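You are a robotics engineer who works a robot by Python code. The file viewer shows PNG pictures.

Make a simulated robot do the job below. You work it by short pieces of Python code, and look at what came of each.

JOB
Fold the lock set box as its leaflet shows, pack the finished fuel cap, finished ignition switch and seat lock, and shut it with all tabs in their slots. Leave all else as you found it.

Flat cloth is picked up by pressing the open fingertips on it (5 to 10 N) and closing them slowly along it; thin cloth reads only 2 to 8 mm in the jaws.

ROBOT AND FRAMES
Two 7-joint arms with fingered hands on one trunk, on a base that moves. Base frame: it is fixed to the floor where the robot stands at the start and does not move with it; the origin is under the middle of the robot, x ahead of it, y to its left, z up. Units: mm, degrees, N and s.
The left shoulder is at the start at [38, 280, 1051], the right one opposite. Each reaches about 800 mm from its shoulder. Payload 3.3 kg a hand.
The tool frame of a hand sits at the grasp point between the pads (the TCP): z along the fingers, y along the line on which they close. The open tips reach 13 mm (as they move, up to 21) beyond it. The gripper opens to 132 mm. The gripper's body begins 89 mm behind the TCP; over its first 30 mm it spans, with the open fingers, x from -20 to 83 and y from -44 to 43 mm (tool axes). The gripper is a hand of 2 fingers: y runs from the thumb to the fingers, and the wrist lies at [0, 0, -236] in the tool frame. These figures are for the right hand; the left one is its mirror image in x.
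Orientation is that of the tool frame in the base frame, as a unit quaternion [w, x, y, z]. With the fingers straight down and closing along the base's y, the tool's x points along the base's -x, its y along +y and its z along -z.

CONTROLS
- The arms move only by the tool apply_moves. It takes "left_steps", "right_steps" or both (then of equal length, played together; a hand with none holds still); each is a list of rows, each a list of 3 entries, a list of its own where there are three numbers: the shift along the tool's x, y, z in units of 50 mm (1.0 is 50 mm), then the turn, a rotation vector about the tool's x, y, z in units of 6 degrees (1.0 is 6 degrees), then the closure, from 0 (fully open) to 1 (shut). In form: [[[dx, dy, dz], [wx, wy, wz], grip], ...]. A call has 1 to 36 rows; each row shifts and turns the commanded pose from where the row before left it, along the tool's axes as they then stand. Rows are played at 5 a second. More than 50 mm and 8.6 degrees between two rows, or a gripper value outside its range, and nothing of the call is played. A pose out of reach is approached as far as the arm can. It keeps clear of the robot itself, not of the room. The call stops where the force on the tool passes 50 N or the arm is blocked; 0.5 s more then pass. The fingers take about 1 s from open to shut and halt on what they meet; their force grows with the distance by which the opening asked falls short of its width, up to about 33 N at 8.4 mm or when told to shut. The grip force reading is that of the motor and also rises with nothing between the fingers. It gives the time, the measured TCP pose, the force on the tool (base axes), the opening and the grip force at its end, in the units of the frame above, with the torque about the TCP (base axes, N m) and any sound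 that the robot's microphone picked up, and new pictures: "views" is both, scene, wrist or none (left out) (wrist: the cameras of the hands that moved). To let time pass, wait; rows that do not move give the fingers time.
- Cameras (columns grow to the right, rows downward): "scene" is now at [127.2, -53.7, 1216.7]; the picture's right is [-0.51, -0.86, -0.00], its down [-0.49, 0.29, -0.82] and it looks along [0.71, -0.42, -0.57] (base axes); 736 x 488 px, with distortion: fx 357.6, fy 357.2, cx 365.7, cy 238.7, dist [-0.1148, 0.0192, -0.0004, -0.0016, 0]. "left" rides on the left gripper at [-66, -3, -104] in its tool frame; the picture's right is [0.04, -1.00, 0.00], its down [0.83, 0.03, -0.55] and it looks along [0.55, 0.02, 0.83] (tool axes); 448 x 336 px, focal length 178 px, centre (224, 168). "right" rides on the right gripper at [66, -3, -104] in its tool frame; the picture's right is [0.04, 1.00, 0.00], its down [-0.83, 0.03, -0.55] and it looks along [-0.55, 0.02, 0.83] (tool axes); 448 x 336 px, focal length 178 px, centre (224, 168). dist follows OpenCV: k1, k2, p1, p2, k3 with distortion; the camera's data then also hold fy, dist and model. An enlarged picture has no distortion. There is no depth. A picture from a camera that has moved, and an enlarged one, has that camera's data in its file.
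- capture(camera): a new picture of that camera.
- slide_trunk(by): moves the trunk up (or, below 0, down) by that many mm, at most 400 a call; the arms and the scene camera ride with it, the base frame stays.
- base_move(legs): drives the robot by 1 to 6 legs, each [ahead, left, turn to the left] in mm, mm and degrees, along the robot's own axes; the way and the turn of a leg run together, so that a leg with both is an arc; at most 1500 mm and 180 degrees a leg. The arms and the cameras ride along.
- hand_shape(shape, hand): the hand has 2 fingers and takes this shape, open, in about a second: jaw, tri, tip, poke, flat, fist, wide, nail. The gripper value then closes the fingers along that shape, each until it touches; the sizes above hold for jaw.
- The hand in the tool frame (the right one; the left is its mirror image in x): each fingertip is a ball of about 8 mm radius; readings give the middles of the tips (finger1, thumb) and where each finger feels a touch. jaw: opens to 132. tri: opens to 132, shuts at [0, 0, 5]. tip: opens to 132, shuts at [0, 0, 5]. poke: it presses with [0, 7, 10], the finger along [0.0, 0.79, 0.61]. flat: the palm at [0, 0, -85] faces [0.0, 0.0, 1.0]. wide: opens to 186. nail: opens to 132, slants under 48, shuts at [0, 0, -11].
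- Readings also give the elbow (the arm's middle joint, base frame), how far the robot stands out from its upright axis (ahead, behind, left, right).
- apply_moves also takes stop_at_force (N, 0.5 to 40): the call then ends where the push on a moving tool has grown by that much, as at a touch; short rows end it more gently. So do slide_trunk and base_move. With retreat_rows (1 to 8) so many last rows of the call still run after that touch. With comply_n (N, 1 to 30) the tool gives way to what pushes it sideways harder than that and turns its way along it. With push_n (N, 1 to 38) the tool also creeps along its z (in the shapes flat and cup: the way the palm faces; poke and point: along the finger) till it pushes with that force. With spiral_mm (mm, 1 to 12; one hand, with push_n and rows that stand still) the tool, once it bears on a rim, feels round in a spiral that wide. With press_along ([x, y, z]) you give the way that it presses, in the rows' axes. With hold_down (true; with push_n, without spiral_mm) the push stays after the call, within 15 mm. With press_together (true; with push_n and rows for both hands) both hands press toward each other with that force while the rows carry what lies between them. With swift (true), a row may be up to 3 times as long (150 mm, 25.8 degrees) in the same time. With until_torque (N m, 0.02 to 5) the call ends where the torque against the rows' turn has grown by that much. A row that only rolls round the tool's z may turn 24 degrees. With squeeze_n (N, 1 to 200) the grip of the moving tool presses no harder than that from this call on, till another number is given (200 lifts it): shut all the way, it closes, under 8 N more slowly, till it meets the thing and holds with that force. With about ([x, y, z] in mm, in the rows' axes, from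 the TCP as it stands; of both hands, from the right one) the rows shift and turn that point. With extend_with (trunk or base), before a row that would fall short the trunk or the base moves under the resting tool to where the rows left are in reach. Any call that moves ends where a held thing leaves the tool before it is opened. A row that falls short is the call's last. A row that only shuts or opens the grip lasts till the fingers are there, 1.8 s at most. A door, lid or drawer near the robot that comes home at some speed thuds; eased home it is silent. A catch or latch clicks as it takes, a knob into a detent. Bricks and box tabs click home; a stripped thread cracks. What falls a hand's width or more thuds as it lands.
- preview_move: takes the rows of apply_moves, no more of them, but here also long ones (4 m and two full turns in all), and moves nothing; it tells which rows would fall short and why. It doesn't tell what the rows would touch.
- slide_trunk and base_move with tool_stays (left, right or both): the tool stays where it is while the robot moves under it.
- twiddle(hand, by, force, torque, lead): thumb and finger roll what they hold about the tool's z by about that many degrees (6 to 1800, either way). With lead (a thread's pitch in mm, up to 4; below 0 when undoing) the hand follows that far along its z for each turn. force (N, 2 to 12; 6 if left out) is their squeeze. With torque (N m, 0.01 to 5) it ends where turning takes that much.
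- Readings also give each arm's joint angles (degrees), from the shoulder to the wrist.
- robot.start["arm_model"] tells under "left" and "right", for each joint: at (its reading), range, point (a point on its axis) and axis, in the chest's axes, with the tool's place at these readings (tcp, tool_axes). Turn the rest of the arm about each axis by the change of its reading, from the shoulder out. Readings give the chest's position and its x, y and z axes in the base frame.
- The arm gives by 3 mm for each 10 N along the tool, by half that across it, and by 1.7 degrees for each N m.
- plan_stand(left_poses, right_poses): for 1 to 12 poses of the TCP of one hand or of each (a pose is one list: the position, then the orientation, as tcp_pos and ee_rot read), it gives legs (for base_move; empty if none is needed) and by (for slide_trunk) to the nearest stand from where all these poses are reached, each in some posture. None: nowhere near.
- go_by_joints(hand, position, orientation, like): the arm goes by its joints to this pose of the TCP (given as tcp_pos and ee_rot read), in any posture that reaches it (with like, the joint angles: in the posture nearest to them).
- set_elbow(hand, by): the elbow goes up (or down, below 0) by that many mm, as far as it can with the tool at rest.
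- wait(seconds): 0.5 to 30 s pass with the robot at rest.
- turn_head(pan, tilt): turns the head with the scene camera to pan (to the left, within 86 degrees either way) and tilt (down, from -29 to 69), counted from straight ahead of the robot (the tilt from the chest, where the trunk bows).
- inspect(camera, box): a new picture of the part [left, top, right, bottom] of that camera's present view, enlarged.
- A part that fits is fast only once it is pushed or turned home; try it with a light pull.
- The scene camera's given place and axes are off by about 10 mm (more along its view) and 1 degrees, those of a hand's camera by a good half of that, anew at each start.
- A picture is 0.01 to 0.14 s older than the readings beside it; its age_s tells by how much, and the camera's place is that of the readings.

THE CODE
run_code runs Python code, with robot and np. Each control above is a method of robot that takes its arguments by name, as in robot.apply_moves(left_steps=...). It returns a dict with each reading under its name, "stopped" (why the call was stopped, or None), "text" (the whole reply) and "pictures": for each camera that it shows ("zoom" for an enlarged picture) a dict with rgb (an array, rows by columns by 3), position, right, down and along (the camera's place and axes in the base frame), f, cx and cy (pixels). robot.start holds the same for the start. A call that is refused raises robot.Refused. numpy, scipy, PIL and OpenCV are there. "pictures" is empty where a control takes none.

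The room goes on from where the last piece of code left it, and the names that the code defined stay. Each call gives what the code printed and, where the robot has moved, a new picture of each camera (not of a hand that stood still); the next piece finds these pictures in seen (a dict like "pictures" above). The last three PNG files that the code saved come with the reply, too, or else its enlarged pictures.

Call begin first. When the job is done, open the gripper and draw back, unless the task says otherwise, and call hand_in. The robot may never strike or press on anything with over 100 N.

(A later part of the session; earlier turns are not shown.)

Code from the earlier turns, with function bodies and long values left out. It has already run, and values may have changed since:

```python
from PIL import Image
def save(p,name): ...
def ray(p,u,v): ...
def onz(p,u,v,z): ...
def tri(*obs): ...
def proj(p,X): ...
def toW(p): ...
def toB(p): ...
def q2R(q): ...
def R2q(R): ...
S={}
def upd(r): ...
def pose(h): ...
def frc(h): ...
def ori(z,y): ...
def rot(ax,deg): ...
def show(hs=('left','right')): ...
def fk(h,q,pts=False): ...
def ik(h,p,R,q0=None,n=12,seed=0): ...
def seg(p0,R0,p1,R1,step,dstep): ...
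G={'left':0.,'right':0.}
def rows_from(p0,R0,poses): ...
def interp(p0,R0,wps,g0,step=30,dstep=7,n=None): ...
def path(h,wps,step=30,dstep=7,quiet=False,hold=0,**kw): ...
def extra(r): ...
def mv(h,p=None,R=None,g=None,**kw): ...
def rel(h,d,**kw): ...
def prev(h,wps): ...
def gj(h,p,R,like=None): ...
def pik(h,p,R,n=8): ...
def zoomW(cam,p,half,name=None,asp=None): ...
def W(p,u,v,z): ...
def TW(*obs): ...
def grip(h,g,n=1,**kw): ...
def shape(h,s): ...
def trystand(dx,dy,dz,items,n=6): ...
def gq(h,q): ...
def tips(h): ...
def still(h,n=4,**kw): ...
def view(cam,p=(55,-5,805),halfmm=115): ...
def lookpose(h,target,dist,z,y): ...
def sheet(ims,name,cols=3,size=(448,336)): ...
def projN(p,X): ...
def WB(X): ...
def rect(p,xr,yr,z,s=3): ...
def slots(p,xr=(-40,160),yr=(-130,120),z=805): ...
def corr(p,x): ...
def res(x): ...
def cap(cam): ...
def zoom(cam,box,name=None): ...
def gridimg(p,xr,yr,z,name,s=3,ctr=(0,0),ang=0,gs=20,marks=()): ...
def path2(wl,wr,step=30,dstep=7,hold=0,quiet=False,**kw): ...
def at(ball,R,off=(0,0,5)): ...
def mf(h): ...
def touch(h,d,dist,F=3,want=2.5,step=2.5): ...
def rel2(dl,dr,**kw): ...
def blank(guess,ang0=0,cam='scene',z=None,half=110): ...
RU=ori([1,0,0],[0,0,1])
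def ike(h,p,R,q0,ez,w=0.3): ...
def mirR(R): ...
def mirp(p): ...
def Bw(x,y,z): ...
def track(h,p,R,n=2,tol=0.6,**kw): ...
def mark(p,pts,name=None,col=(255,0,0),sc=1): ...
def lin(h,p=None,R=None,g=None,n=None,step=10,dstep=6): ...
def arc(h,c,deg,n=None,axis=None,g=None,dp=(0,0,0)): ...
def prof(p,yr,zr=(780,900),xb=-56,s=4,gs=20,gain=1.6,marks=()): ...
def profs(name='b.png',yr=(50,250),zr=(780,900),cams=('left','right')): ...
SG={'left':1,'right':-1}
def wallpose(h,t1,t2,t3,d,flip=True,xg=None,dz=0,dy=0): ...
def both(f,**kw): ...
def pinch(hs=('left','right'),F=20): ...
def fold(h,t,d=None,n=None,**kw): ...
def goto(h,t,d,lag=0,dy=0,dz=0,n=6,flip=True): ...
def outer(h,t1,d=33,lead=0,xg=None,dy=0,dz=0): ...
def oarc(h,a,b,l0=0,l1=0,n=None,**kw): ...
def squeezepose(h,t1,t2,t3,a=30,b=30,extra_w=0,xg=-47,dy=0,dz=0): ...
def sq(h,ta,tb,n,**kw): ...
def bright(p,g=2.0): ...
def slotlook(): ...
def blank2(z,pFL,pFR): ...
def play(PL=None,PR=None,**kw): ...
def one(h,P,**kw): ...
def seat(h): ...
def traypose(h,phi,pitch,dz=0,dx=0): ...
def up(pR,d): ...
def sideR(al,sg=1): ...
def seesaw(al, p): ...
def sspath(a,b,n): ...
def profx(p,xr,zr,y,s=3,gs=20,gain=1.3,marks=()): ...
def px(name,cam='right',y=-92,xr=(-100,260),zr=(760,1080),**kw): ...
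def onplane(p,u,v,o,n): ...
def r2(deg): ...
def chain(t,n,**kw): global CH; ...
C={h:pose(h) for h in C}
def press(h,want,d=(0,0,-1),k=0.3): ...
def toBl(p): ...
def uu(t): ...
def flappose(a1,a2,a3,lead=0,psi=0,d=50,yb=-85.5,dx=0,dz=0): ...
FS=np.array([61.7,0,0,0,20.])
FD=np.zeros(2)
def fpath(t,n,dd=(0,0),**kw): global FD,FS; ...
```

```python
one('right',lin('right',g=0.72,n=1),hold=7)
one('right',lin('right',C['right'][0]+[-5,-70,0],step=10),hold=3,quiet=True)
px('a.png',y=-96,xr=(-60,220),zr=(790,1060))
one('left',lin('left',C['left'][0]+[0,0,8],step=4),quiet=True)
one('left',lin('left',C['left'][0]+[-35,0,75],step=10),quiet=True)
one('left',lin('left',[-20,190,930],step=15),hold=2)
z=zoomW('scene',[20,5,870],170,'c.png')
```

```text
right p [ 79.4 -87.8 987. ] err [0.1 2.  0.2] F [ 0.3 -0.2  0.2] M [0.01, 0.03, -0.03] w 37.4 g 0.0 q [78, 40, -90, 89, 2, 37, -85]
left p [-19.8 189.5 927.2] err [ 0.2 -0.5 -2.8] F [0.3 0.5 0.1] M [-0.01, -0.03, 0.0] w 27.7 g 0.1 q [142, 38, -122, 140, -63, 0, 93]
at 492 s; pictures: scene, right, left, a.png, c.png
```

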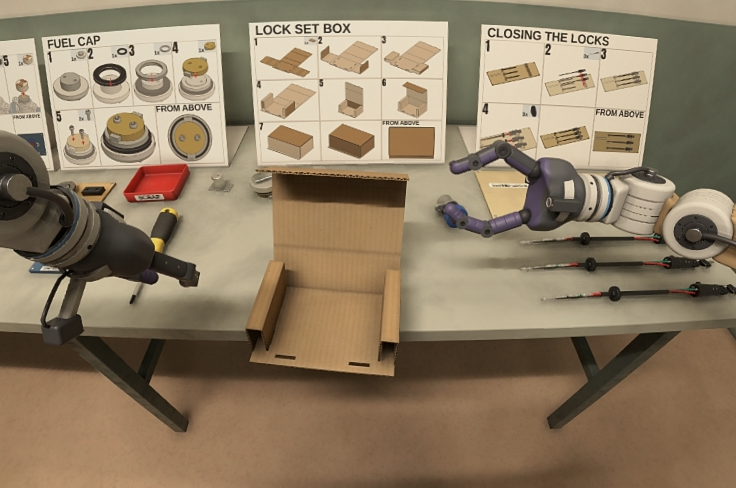

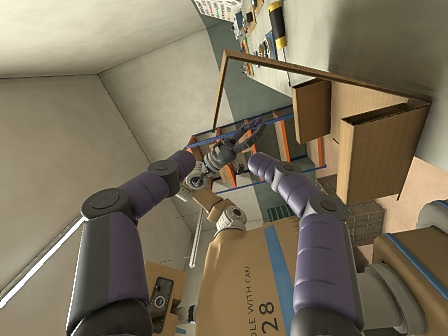

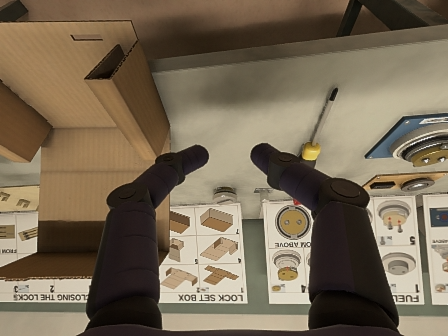

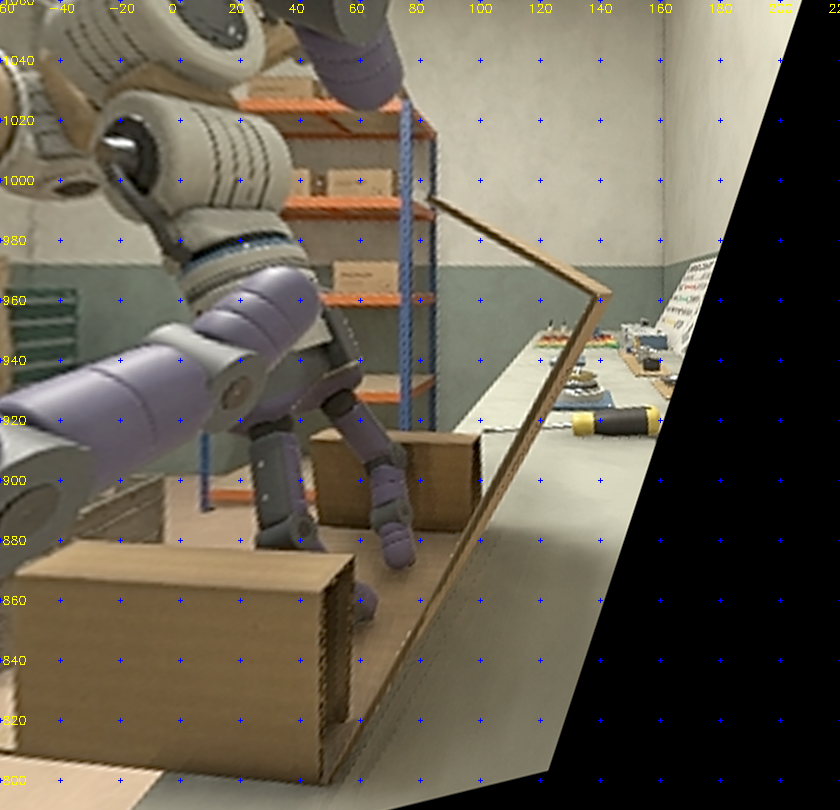

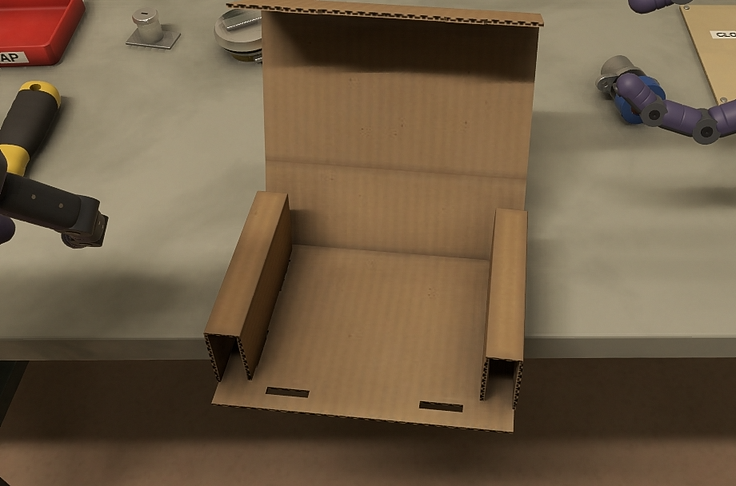

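```python
BC,BA=blank2(z,(212,403),(514,429))
def wallgrip(h,xb=0,zz=850,pitch=62,bc=None,ba=None):
    global BC,BA
    o=(BC,BA)
    if bc is not None: BC,BA=np.array(bc,float),ba
    R=rot([0,0,1],BA)@rot([0,1,0],pitch)@rot([1,0,0],SG[h]*90)@RU;p=Bw(xb,SG[h]*87,zz)-R[:,2]*5
    BC,BA=o;return p,R
one('left',lin('left',*up(wallgrip('left'),[-10,0,50]),g=1-48/132,step=15),hold=3)
C['left']=(pose('left')[0],C['left'][1])
one('left',lin('left',*wallgrip('left'),step=8),hold=3)
def close(h,w_pre,w,F):
    keep=dict(C)
    if w_pre: one(h,lin(h,g=1-w_pre/132,n=1),hold=5,quiet=True);C.update(keep)
    for i in range(4):
        one(h,lin(h,g=min(1,1-w/132),n=1),hold=5,squeeze_n=F,quiet=True);C.update(keep)
        if S[h+'_grip_force']>0.8*F:break
    print(h,'width',S[h+'_width'],'grip',S[h+'_grip_force'],S.get(h+'_touch'),mf(h))
close('left',28,10,10)
one('left',lin('left',*up(wallgrip('left',bc=(68,4),ba=0),[0,0,0.5]),step=5),hold=3)
one('left',lin('left',g=1-48/132,n=1),hold=7,quiet=True)
one('left',lin('left',C['left'][0]+[-25,0,60],step=10),quiet=True)
one('left',lin('left',[20,230,950],step=15),quiet=True)
z=zoomW('scene',[60,5,850],170,'c.png')
```

```text
front edge 193.12029462571846 [0.1 6.1] -4.8611713035448565
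left p [ -7.   93.3 901. ] err [-2.1  0.3 -3.4] F [ 0.1 -0.3  0. ] M [0.01, -0.02, -0.04] w 47.3 g 0.1 q [134, 16, -118, 133, -62, -8, 108]
left p [  6.4  91.5 854.8] err [ 1.3 -1.5  0.4] F [ 0.  0. -0.] M [-0.03, -0.02, 0.03] w 47.3 g 0.1 q [125, 14, -122, 129, -60, -16, 105]
left width 19.2 grip 9.6 [[-0.6, 13.2, 3.6], [-0.3, -10.8, 4.7]] [0.  0.1 0. ]
left p [ 67.3  90.1 855.2] err [ 1.7 -0.9  0.3] F [-0.1 -0.  -0.1] M [0.03, 0.01, 0.0] w 18.8 g 10.3 q [123, 12, -123, 113, -59, -11, 96]
at 510 s; pictures: scene, left, c.png
```

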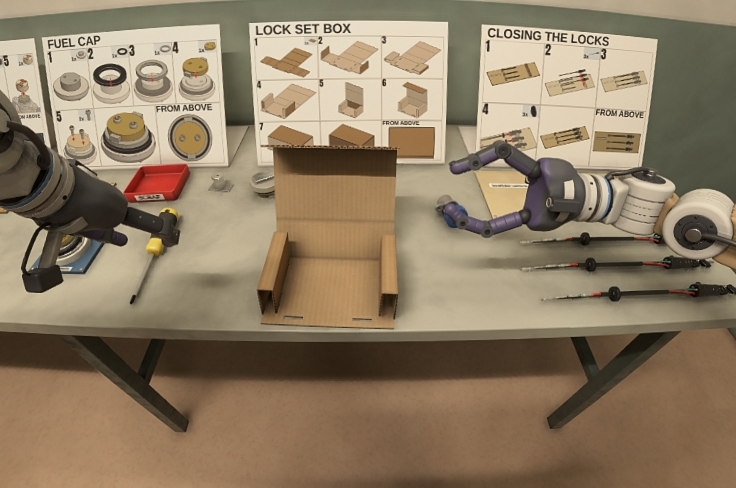

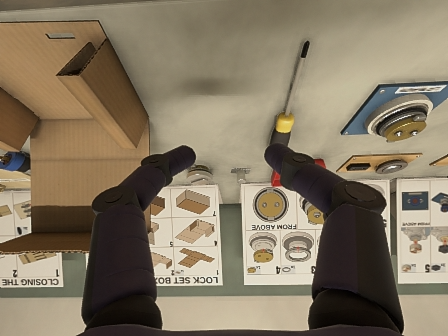

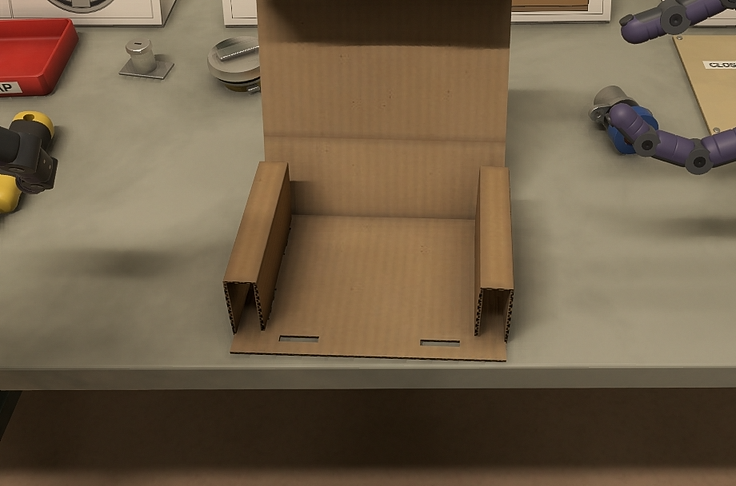

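```python
BC,BA=blank2(z,(230,351),(506,359))
px('a.png',y=-62,xr=(-520,100),zr=(560,1200),s=1.5,gs=50)
print(S['stands out'],toW(S['chest position']))
zl=zoomW('left',[310,205,815],60,'b.png');zs=zoomW('scene',[310,205,815],50,'c.png')
```

```text
front edge 192.58476932657751 [65.5  6.7] -1.6424219553933486
[552.0, 304.0, 536.0, 549.0] [-382.3  -62.7 1106.3]
at 510 s; pictures: a.png, b.png, c.png
```

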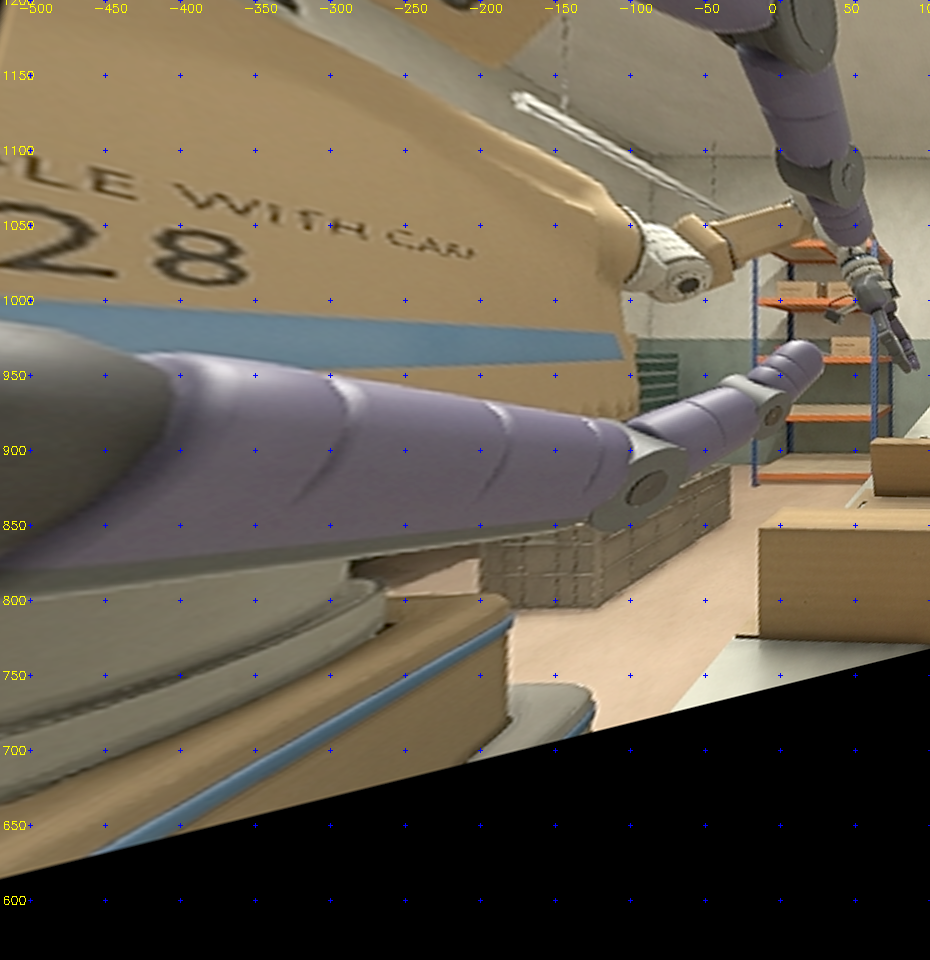

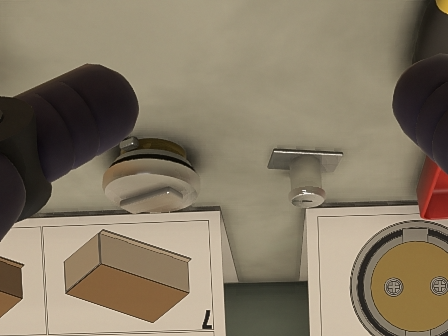

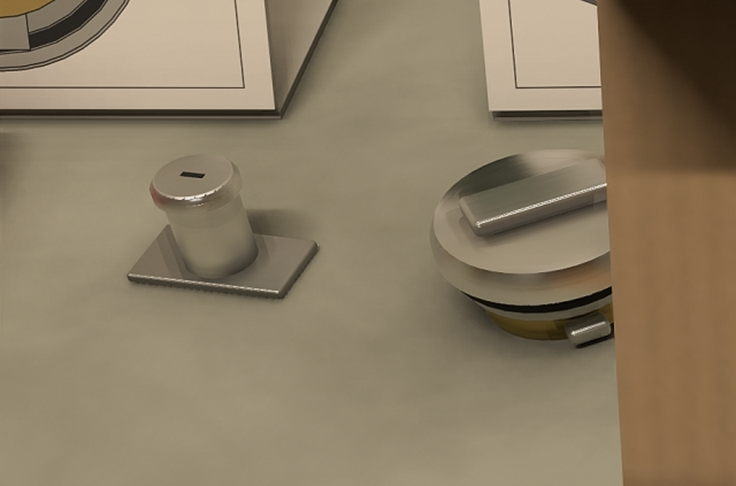

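```python
print('lock top',TW((zs,193,175),(zl,305,200)))
print('plate FL',TW((zs,128,276),(zl,343,153)),'FR',TW((zs,283,291),(zl,273,151)))
for uv in[(128,276),(283,291),(318,241),(168,226)]: print(W(zs,*uv,803))
print('cap handle',TW((zs,478,222),(zl,184,196)),'lug',TW((zs,590,328),(zl,128,144)))
# right hand back to the working posture
q=np.array(S['right_joint angles'])
one('right',lin('right',[60,-230,1000],sideR(100),step=20),quiet=True)
for p,R,ez in[([50,-240,1000],ori([0.4,0.8,-0.35],[-0.8,0.5,0.2]),1080),([40,-250,990],ori([0.6,0.4,-0.7],[-0.5,0.85,0]),1170),([30,-260,980],ori([0.5,0.1,-0.85],[-0.2,1,0]),1230)]:
    q=np.array(S['right_joint angles']);q,e=ike('right',np.array(p,float),R,q,ez,1);print(q.round(),round(e,1))
    gj('right',np.array(p,float),R,like=q)
C={h:pose(h) for h in C}
```

```text
lock top (array([323.2, 257.7, 831.9]), [0.4, 0.4])
plate FL (array([318.4, 285.1, 799.7]), [0.1, 0.1]) FR (array([311.1, 237.4, 800.3]), [0.1, 0.1])
[314.1 282.7 803. ]
[307.4 235.6 803. ]
[331.7 231.8 803. ]
[338.8 278.6 803. ]
cap handle (array([312.6, 176.5, 827.7]), [3.2, 3.2]) lug (array([291.2, 143.4, 802.7]), [0.1, 0.1])
[ 72.  71. -62. 119. -33.  15.   5.] 0.0
right p [  49.2 -240.6  999.4] z [0.42, 0.83, -0.36] y [-0.83, 0.51, 0.21] F [-0.3  0.  -1.1] w 36.7 g 0.1 q [74, 72, -63, 120, -32, 14, 6]
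[113.  56. -84. 134. -67. -11.  50.] 0.1
right p [  39.1 -250.7  990.8] z [0.59, 0.4, -0.7] y [-0.53, 0.85, 0.03] F [-1.   0.7  0.9] w 36.7 g 0.1 q [112, 55, -80, 135, -70, -9, 52]
[126.  36. -93. 127. -81.   0.  81.] 0.1
right p [  29.5 -260.5  979.4] z [0.5, 0.1, -0.86] y [-0.2, 0.98, -0.01] F [ 0.  -0.1  1.1] w 36.7 g 0.0 q [132, 35, -101, 128, -75, 1, 83]
at 518 s; pictures: scene, right
```

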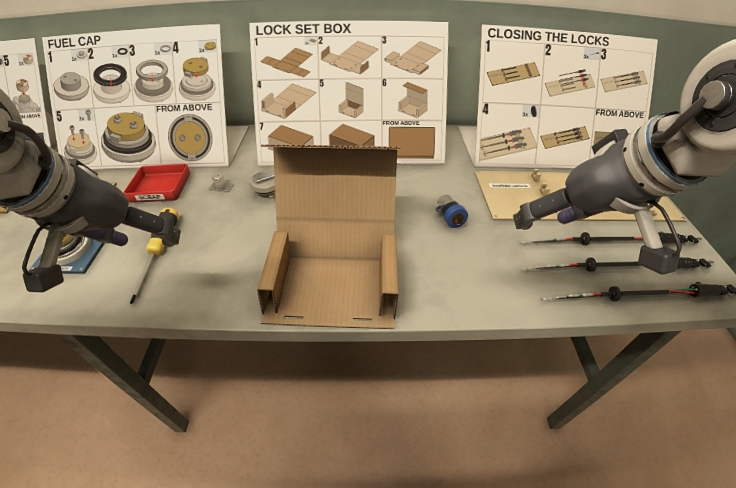

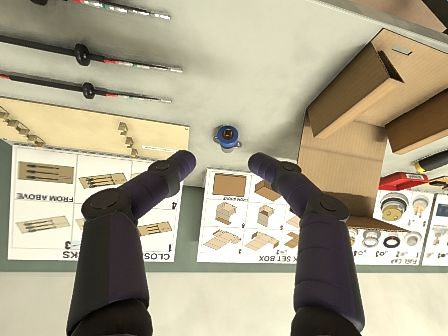

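```python
r=upd(robot.base_move(legs=[[100,45,0]]));extra(r);print(toW(S['chest position']))
C={h:pose(h) for h in C};show()
zs1=zoomW('scene',[310,205,815],55,'a.png');zs2=zoomW('scene',[222,-208,815],45,'b.png');zr=zoomW('right',[222,-208,815],60,'c.png')
```

```text
[-281.3  -16.7 1105. ]
left p [122.2 276.  948.8] z [0.46, 0.0, -0.89] y [-0.01, -1.0, -0.01] F [-0.8 -0.1 -0.1] w 48.0 g 0.1 q [144, 44, -125, 131, -65, 1, 82]
right p [ 130.8 -214.9  980.6] z [0.5, 0.1, -0.86] y [-0.2, 0.98, -0.01] F [0.1 0.9 0.6] w 36.7 g 0.1 q [132, 35, -101, 128, -75, 1, 82]
at 519 s; pictures: scene, right, left, a.png, b.png, c.png
```

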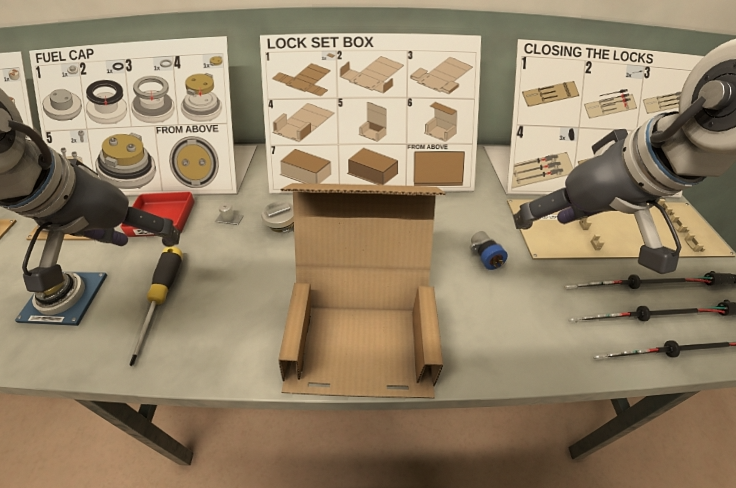

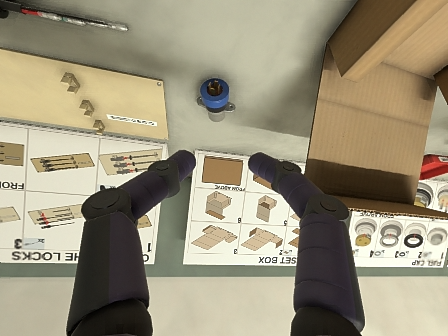

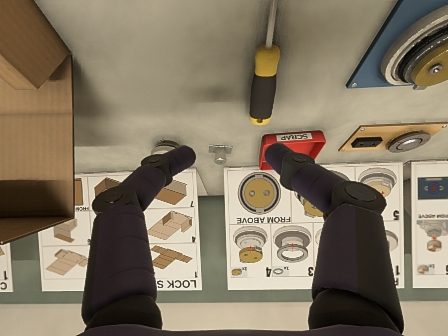

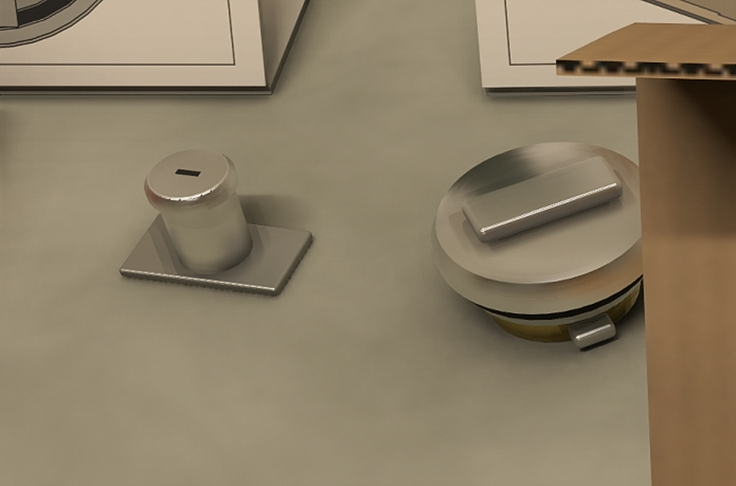

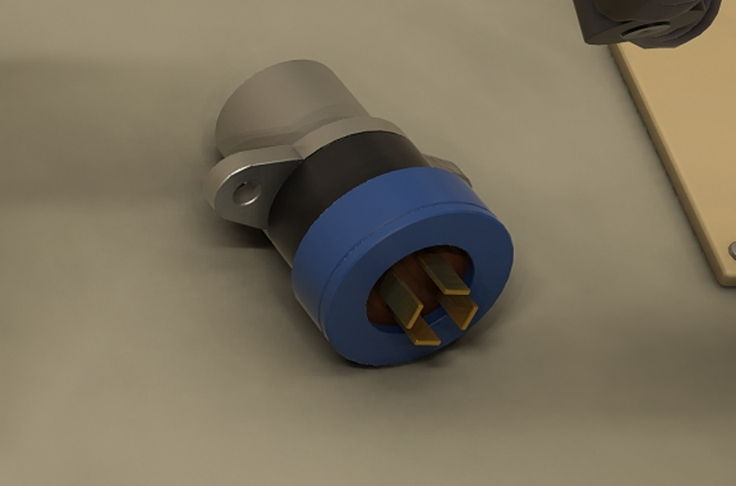

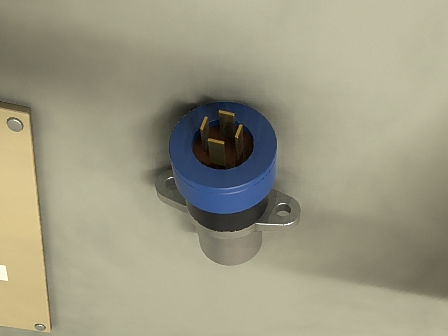

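```python
print('ring',TW((zs2,420,288),(zr,223,143)),'ear',TW((zs2,247,193),(zr,284,210)))
play(lin('left',[215,225,930],ori([0.35,-0.1,-0.93],[-0.1,-1,0]),g=0.1,step=20),lin('right',[215,-215,920],ori([0.1,0,-1],[0,1,0]),g=0.1,step=20),hold=5)
zr2=zoomW('right',[222,-208,815],85);zl2=zoomW('left',[310,205,815],90)
sheet([zr2,zl2],'a.png',2,(896,672))
Image.fromarray(np.hstack([gridimg(zr2,(160,290),(-270,-150),820,None,s=5,gs=10),gridimg(zl2,(250,380),(110,300),822,None,s=5,gs=10)])).save('b.png')
```

```text
ring (array([ 203. , -212.8,  822.8]), [0.5, 0.5]) ear (array([ 227.1, -181.7,  826.1]), [0.1, 0.1])
left p [215.5 223.1 931.2] err [ 0.5 -1.9  1.2] F [-0.   0.   0.1] M [0.01, -0.01, -0.01] w 119.0 g 0.0 q [130, 30, -124, 97, -58, 13, 61]
right p [ 214.3 -214.4  918.1] err [-0.7  0.6 -1.9] F [ 0.1 -0.1 -0.2] M [0.03, 0.02, 0.01] w 117.2 g 0.1 q [122, 10, -122, 67, -73, 32, 56]
at 522 s; pictures: scene, right, left, a.png, b.png
```

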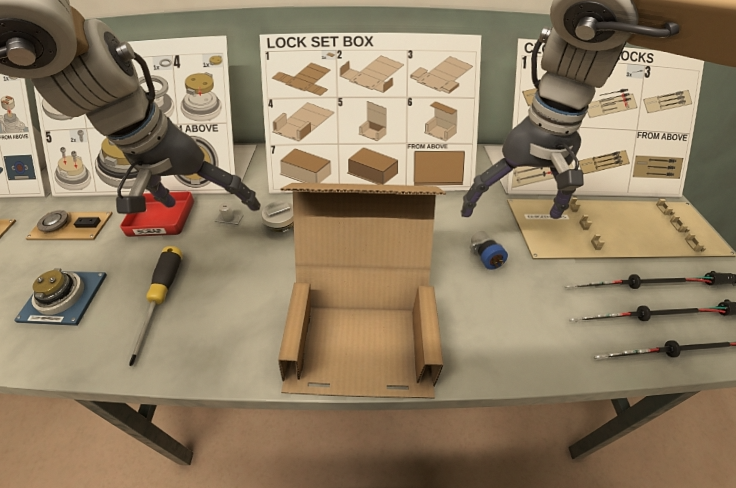

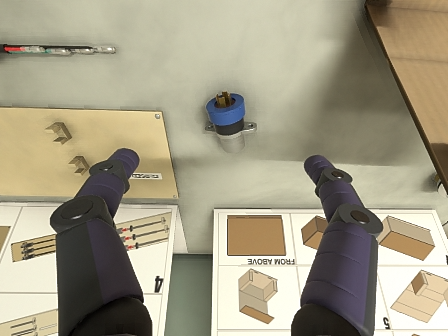

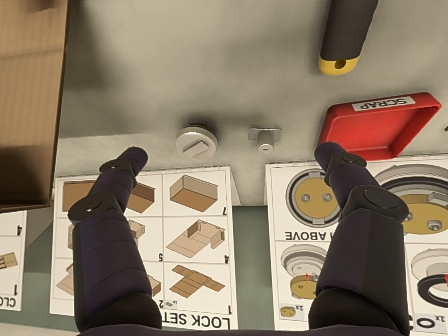

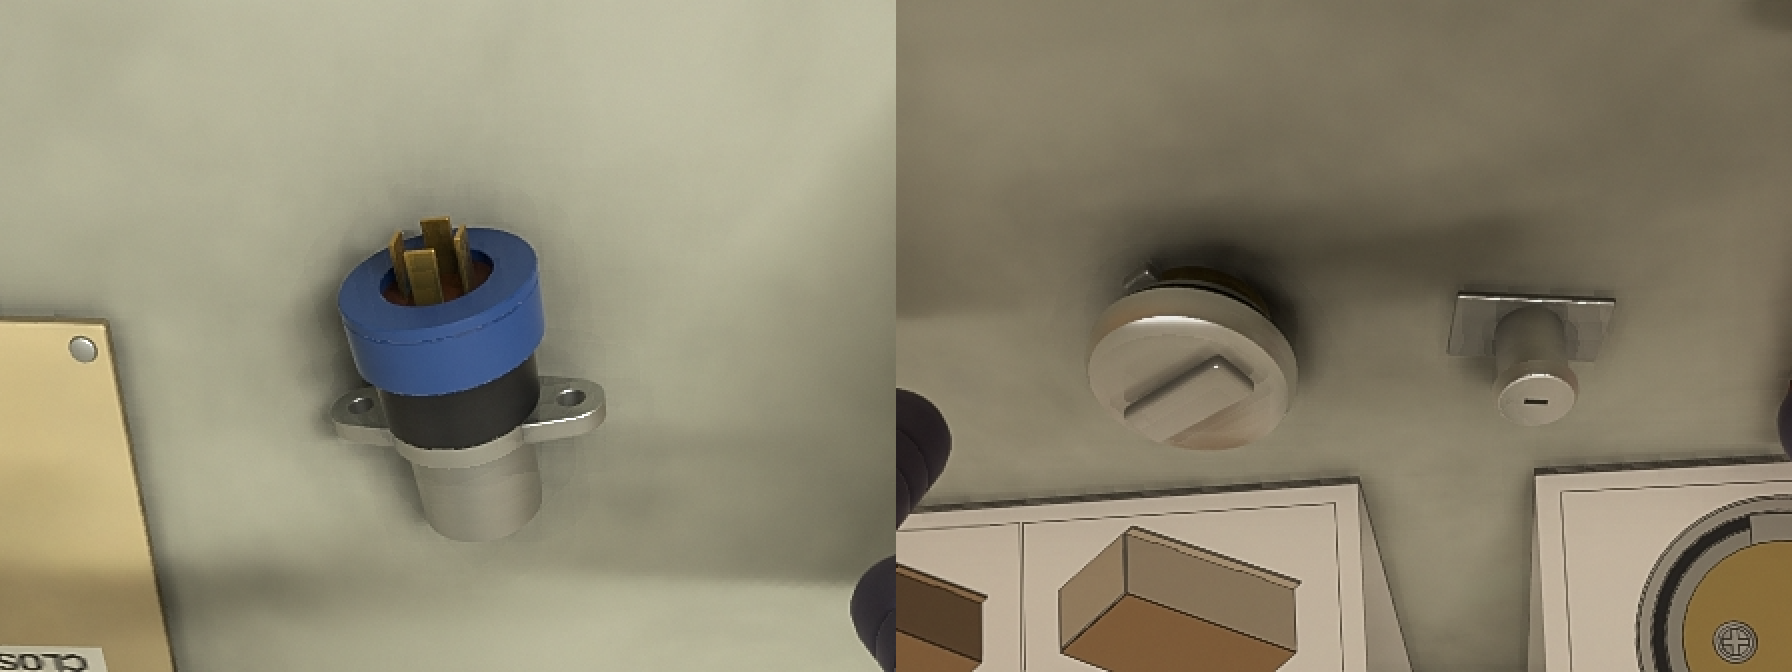

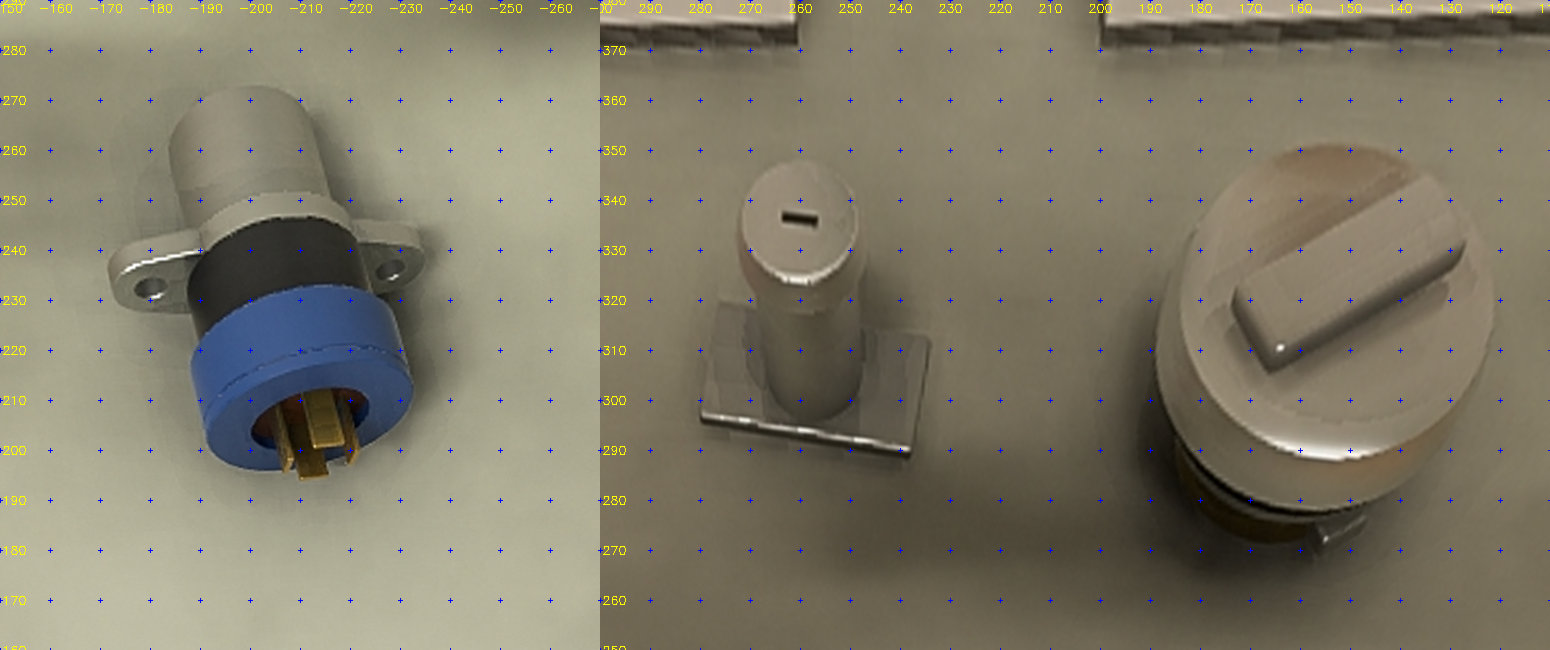

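```python
hp,e=TW((zs1,483,232),(zl2,160,183));print(hp,e)
print([W(zs1,*uv,hp[2]) for uv in[(483,232),(617,185),(597,157),(464,200)]])
def circ(c,r,z): return [np.array([c[0]+r*np.cos(t),c[1]+r*np.sin(t),z]) for t in np.linspace(0,2*np.pi,36)]
cc=[314,160]
pts=circ(cc,31,829)+circ(cc,33,819)+circ(cc,21,800)
sheet([mark(zs1,pts),mark(zl2,pts,sc=2)],'a.png',2,(896,620))
```

```text
[296.6 169.8 834.8] [0.5, 0.5]
[array([295.8, 169.7, 834.8]), array([315.8, 136.3, 834.8]), array([327.9, 143.7, 834.8]), array([309.1, 177.5, 834.8])]
at 522 s; pictures: a.png
```

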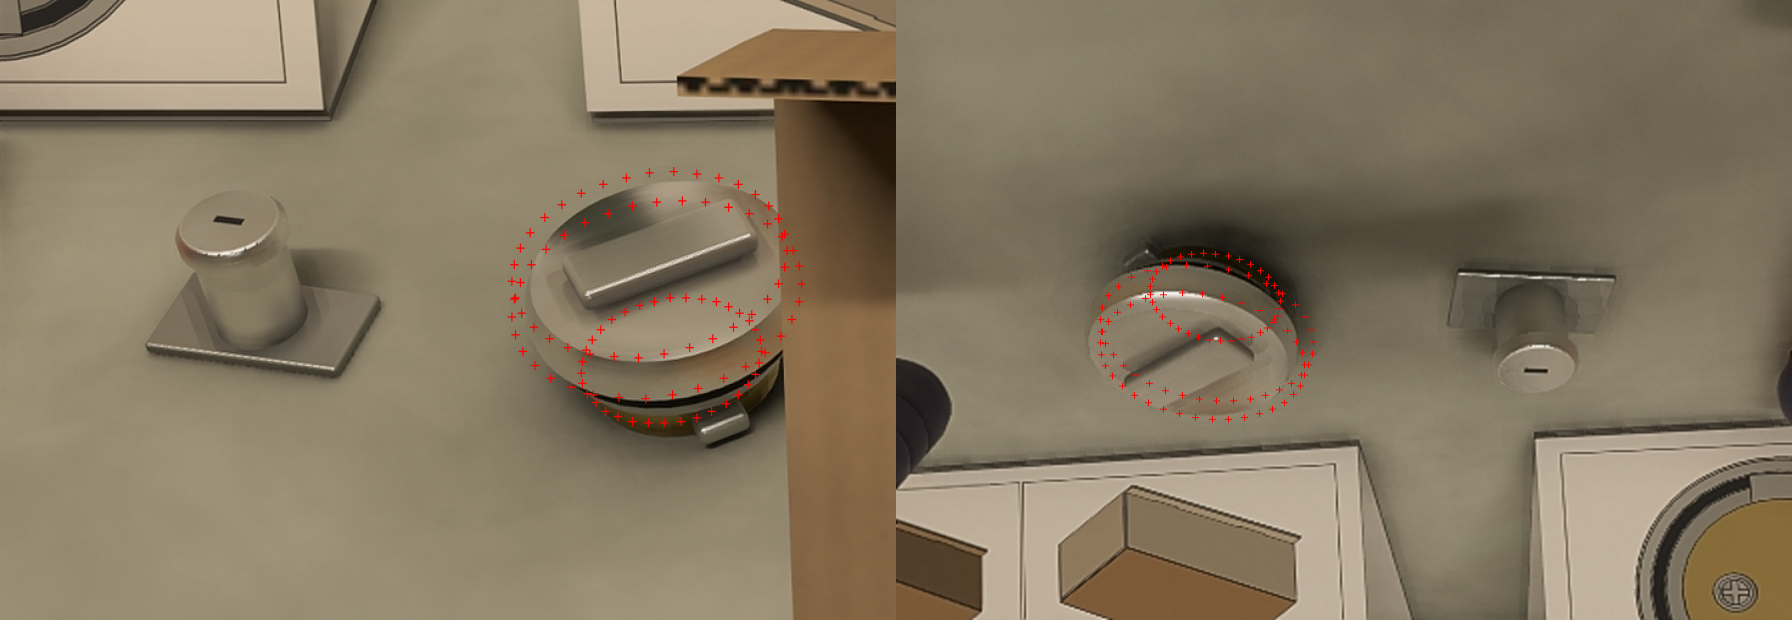

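```python
one('right',lin('right',[130,-250,960],ori([0.3,0,-1],[0,1,0]),step=20),quiet=True)
Rc=ori([0.45,-0.28,-0.85],[-0.53,-0.85,0])
cc=np.array([312,157,819.])
print(ik('left',at(cc,Rc),Rc,q0=np.array(S['left_joint angles']),n=1))
one('left',lin('left',at(cc+[-15,10,65],Rc),Rc,g=1-84/132,step=12),hold=6)
C['left']=(pose('left')[0],Rc)
one('left',lin('left',at(cc+[0,0,30],Rc),Rc,step=8),hold=3)
cl=zoomW('left',cc,130);mark(cl,circ(cc,32,819)+circ(cc,29,829),'a.png',sc=2);
```

```text
[(np.float64(0.015688964652143384), np.float64(29.536686253725918), array([ 92. ,  23.9, -93.4,  65.9, -54.5,  -4.9,   8.7]))]
left p [295.1 165.3 888. ] err [ 0.3 -3.1 -0.2] F [ 0.3 -0.2 -0.1] M [0.04, 0.02, -0.04] w 85.2 g 0.1 q [117, 24, -125, 81, -39, 9, 31]
left p [310.  159.8 854.6] err [0.2 1.4 1.4] F [ 0.2  0.  -0. ] M [-0.02, -0.01, -0.02] w 85.2 g 0.0 q [111, 21, -125, 75, -36, 9, 29]
at 529 s; pictures: scene, right, left, a.png
```

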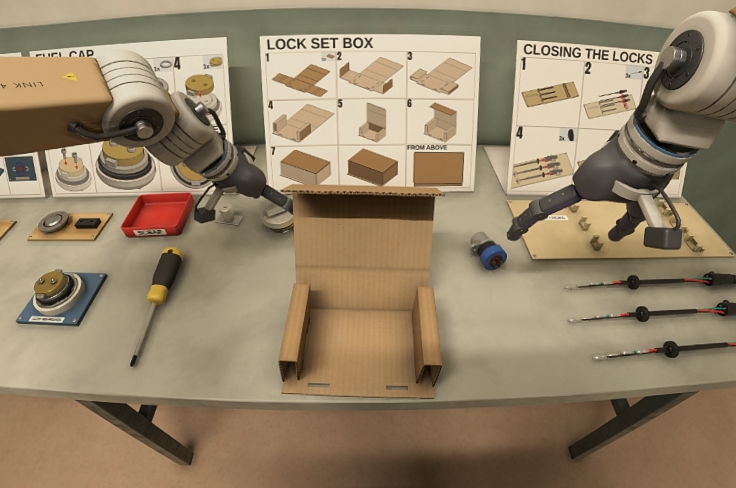

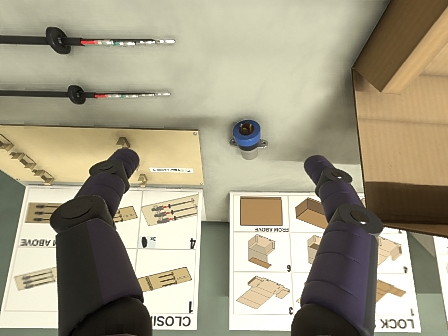

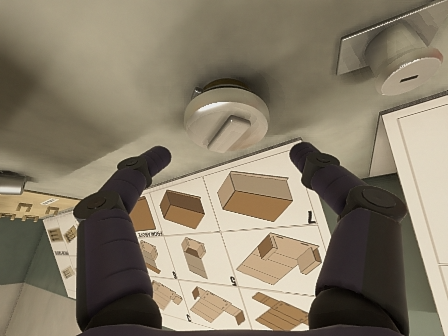

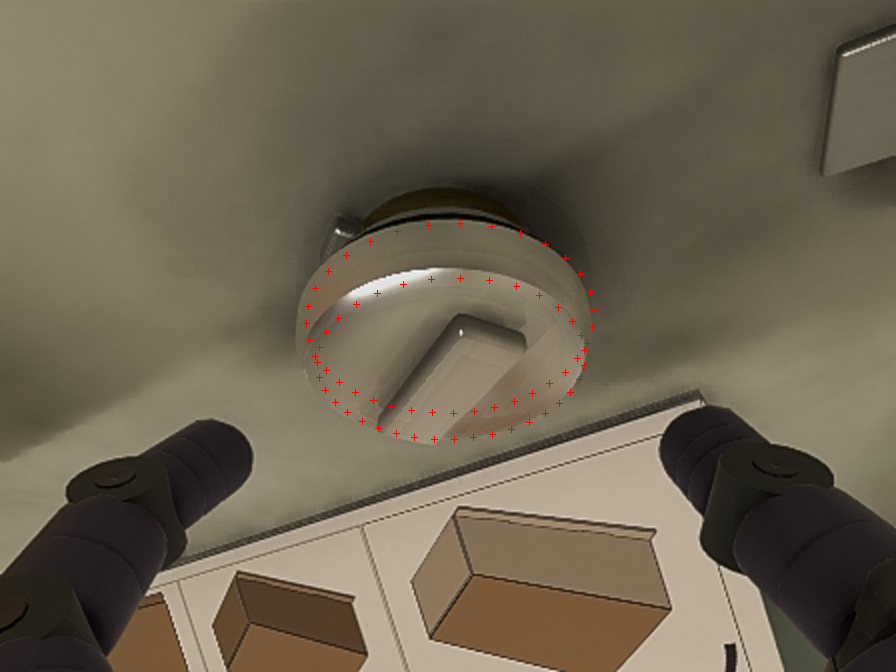

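```python
cc=np.array([311,156.5,820.])
one('left',lin('left',at(cc,Rc),Rc,step=5),hold=3)
close('left',70,50,18)
one('left',lin('left',C['left'][0]+[0,0,25],step=5),hold=4)
```

```text
left p [310.1 157.3 826.6] err [ 1.3 -0.6  2.4] F [-0.1 -0.2  0.3] M [-0.0, 0.01, -0.05] w 85.2 g 0.1 q [107, 21, -126, 74, -34, 6, 28]
left width 56.9 grip 17.4 [[-0.1, 33.1, 4.4], [-0.7, -30.2, 4.5]] [-0.   0.2  0.1]
left p [309.  159.1 850.5] err [0.2 1.2 1.3] F [-0.1  0.  -2.8] M [0.02, 0.01, -0.01] w 56.9 g 18.6 q [110, 22, -124, 75, -37, 8, 29]
at 537 s; pictures: scene, left
```

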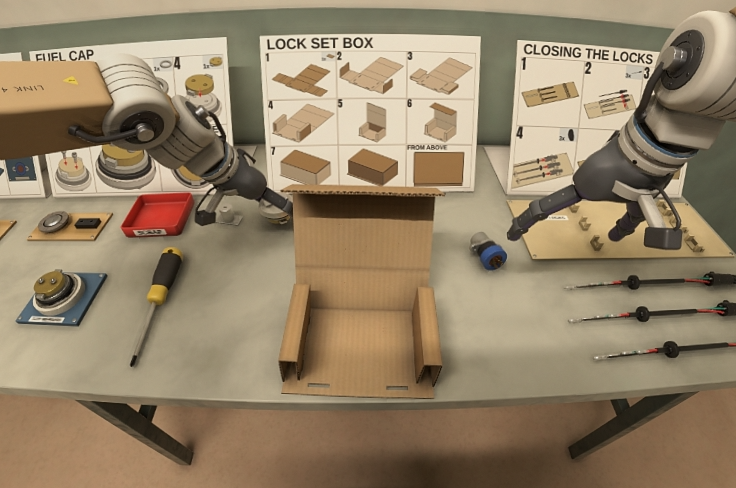

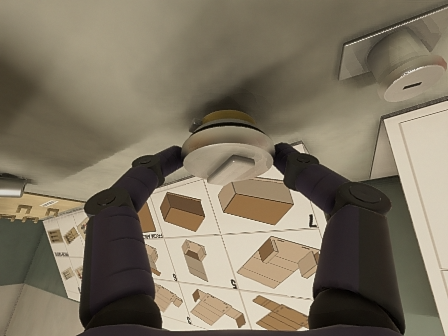

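```python
c2=np.array([145,192,820.])
one('left',lin('left',at([270,180,850],Rc),Rc,step=10)+interp(at([270,180,850],Rc),Rc,[(at(c2+[0,0,25],Rc),Rc)],G['left'],12),hold=3)
one('left',lin('left',at(c2+[0,0,4],Rc),Rc,step=4),hold=3)
def setdown(h,maxd=9,F=1.0):
    for i in range(maxd):
        one(h,lin(h,C[h][0]+[0,0,-1.],n=1),hold=4,quiet=True)
        if mf(h)[2]>F:break
    print(h,'down',pose(h)[0],mf(h))
setdown('left')
one('left',lin('left',g=1-82/132,n=1),hold=7,quiet=True)
one('left',lin('left',C['left'][0]+[0,0,45],step=8),quiet=True)
Rv=ori([0,0,-1],[-1,0,0])
one('left',lin('left',[145,192,885],Rv,step=10),hold=3)
cl=zoomW('left',c2,110);mark(cl,circ(c2,32.5,818.5)+circ(c2,30,828),'a.png',sc=2);
```

```text
left p [142.1 195.5 849.9] err [-0.6  2.1  0.7] F [-0.3  0.2 -2.9] M [0.03, 0.02, -0.02] w 56.8 g 18.3 q [119, 46, -122, 125, -46, -16, 42]
left p [144.5 193.1 828.4] err [ 1.7 -0.3  0.2] F [-0.2  0.3 -2.5] M [0.04, 0.03, 0.01] w 56.8 g 18.0 q [115, 45, -123, 124, -43, -18, 39]
left down [141.6 195.6 825.7] [ 0.  -1.   1.2]
left p [144.9 192.7 884.6] err [-0.1  0.7 -0.4] F [ 0.  -0.1  0. ] M [-0.01, 0.02, 0.02] w 81.3 g 0.1 q [126, 17, -126, 91, -64, 30, -19]
at 557 s; pictures: scene, left, a.png
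```

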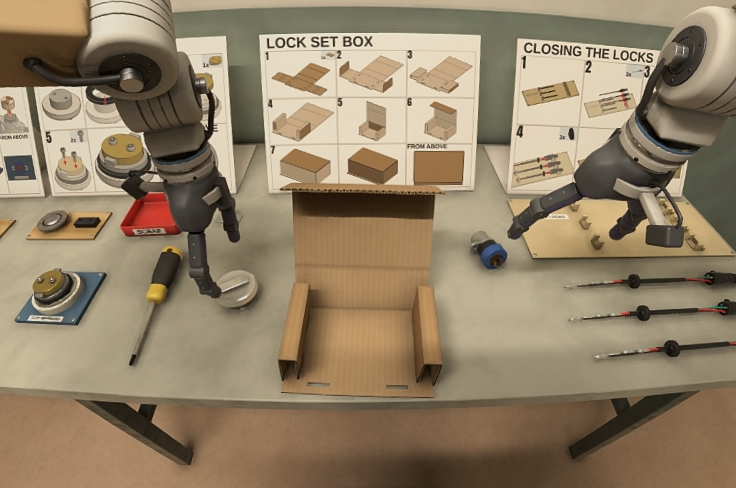

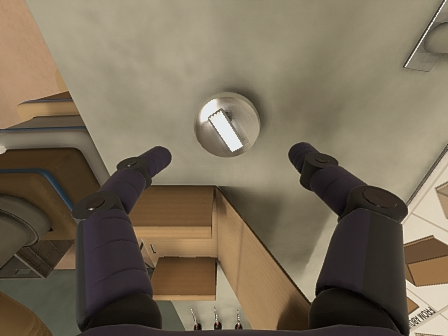

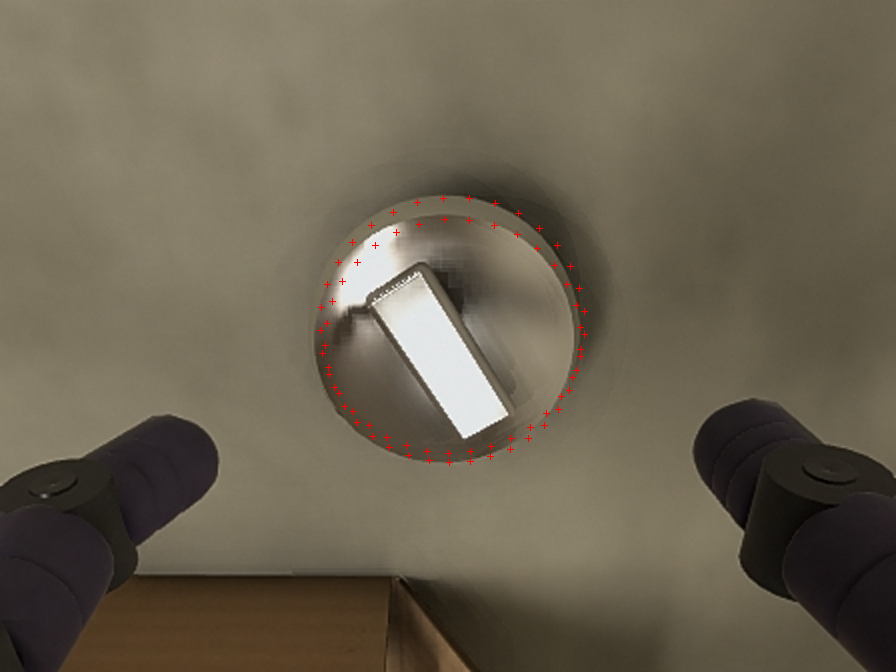

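```python
z=zoomW('scene',[60,5,820],120)
print(projN(z,toB(Bw(-71,96.5,803))),projN(z,toB(Bw(-71,-96.5,803))));save(z,'c.png')
c2=np.array([143.7,192.6,820.5])
C['left']=(0.5*(pose('left')[0]+C['left'][0]),Rv)
one('left',lin('left',at(c2,Rv),Rv,step=6),hold=3)
close('left',70,50,18)
one('left',lin('left',C['left'][0]+[0,0,25],step=5),hold=4)
Rp=rot([0,0,1],BA)@Rv;pl=at(Bw(10,39,823.5),Rp)
print(ik('left',pl,Rp,q0=np.array(S['left_joint angles']),n=1))
P=lin('left',[pl[0],192,908],Rp,step=10);P+=interp(*P[-1][:2],[([pl[0],pl[1],908],Rp)],G['left'],10)
one('left',P,hold=3)
```

```text
[132.1 391.6] [590.6 406.3]
left p [143.9 192.7 826.3] err [0.2 0.1 0.8] F [ 0.1 -0.  -0.1] M [0.01, -0.01, -0.02] w 81.3 g 0.0 q [118, 17, -127, 91, -60, 23, -18]
left width 56.8 grip 18.0 [[-0.5, 33.2, 5.3], [-0.1, -30.6, 5.1]] [ 0.1  0.1 -0.1]
left p [143.1 191.3 851.6] err [-0.6 -1.3  1.1] F [-0.3 -0.3 -3.1] M [-0.02, -0.01, -0.02] w 57.0 g 18.9 q [121, 17, -126, 91, -62, 26, -18]
[(np.float64(0.046958897791370996), np.float64(20.239412970235566), array([ 116.7,   -2.8, -116.2,   92.9,  -61.7,   21.9,    3.9]))]
left p [ 77.1  45.3 910.4] err [ 0.4 -0.   2.4] F [ 0.1 -0.1 -3.1] M [0.01, -0.01, 0.02] w 57.0 g 17.9 q [128, -1, -112, 93, -66, 33, 3]
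at 572 s; pictures: scene, left, c.png
```

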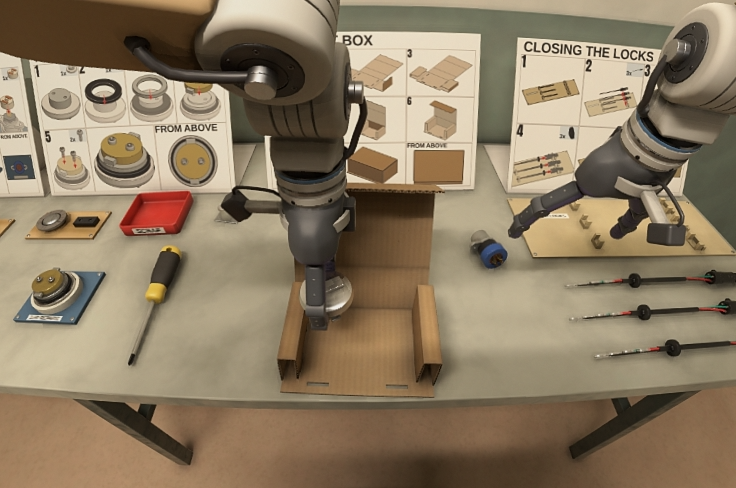

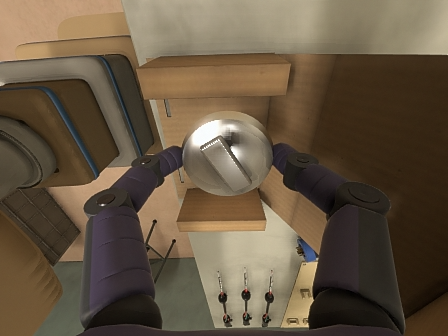

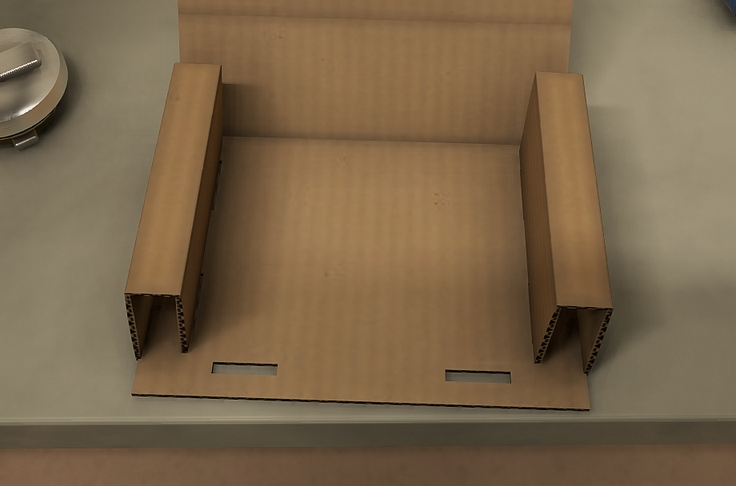

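```python
pl=at(Bw(10,37.5,823.5),Rp)
one('left',lin('left',pl+[0,0,40],Rp,step=5),hold=3)
r=one('left',lin('left',pl+[0,0,3],Rp,step=4),hold=3,stop_at_force=5)
setdown('left')
one('left',lin('left',g=1-72/132,n=1),hold=7)
one('left',lin('left',C['left'][0]+[-2,0,80],step=6),hold=2)
one('left',lin('left',[100,210,920],step=12),hold=2,quiet=True)
z=zoomW('scene',[60,5,820],120,'c.png')
```

```text
left p [ 76.7  44.7 870.8] err [0.1 0.8 2.3] F [ 0.1 -0.  -2.8] M [-0.02, -0.02, 0.0] w 57.0 g 17.7 q [123, -1, -113, 94, -64, 28, 4]
left p [ 78.8  44.3 834.6] err [2.1 0.5 3.1] F [ 0.3  0.1 -2.9] M [0.01, 0.0, -0.03] w 57.0 g 17.8 q [118, -2, -116, 94, -62, 23, 4]
left down [ 77.7  43.  829.4] [-0.2 -0.1  2.7]
left p [ 77.9  43.1 829.6] err [ 1.3 -0.8  4.1] F [-0.2  0.  -0.2] M [0.01, 0.0, -0.01] w 72.6 g 0.1 q [118, -3, -117, 94, -60, 23, 5]
left p [ 77.   43.9 907.9] err [2.4 0.1 2.4] F [0.  0.1 0.2] M [-0.04, 0.01, 0.01] w 72.6 g 0.2 q [128, -1, -112, 93, -65, 33, 3]
at 594 s; pictures: scene, left, c.png
```

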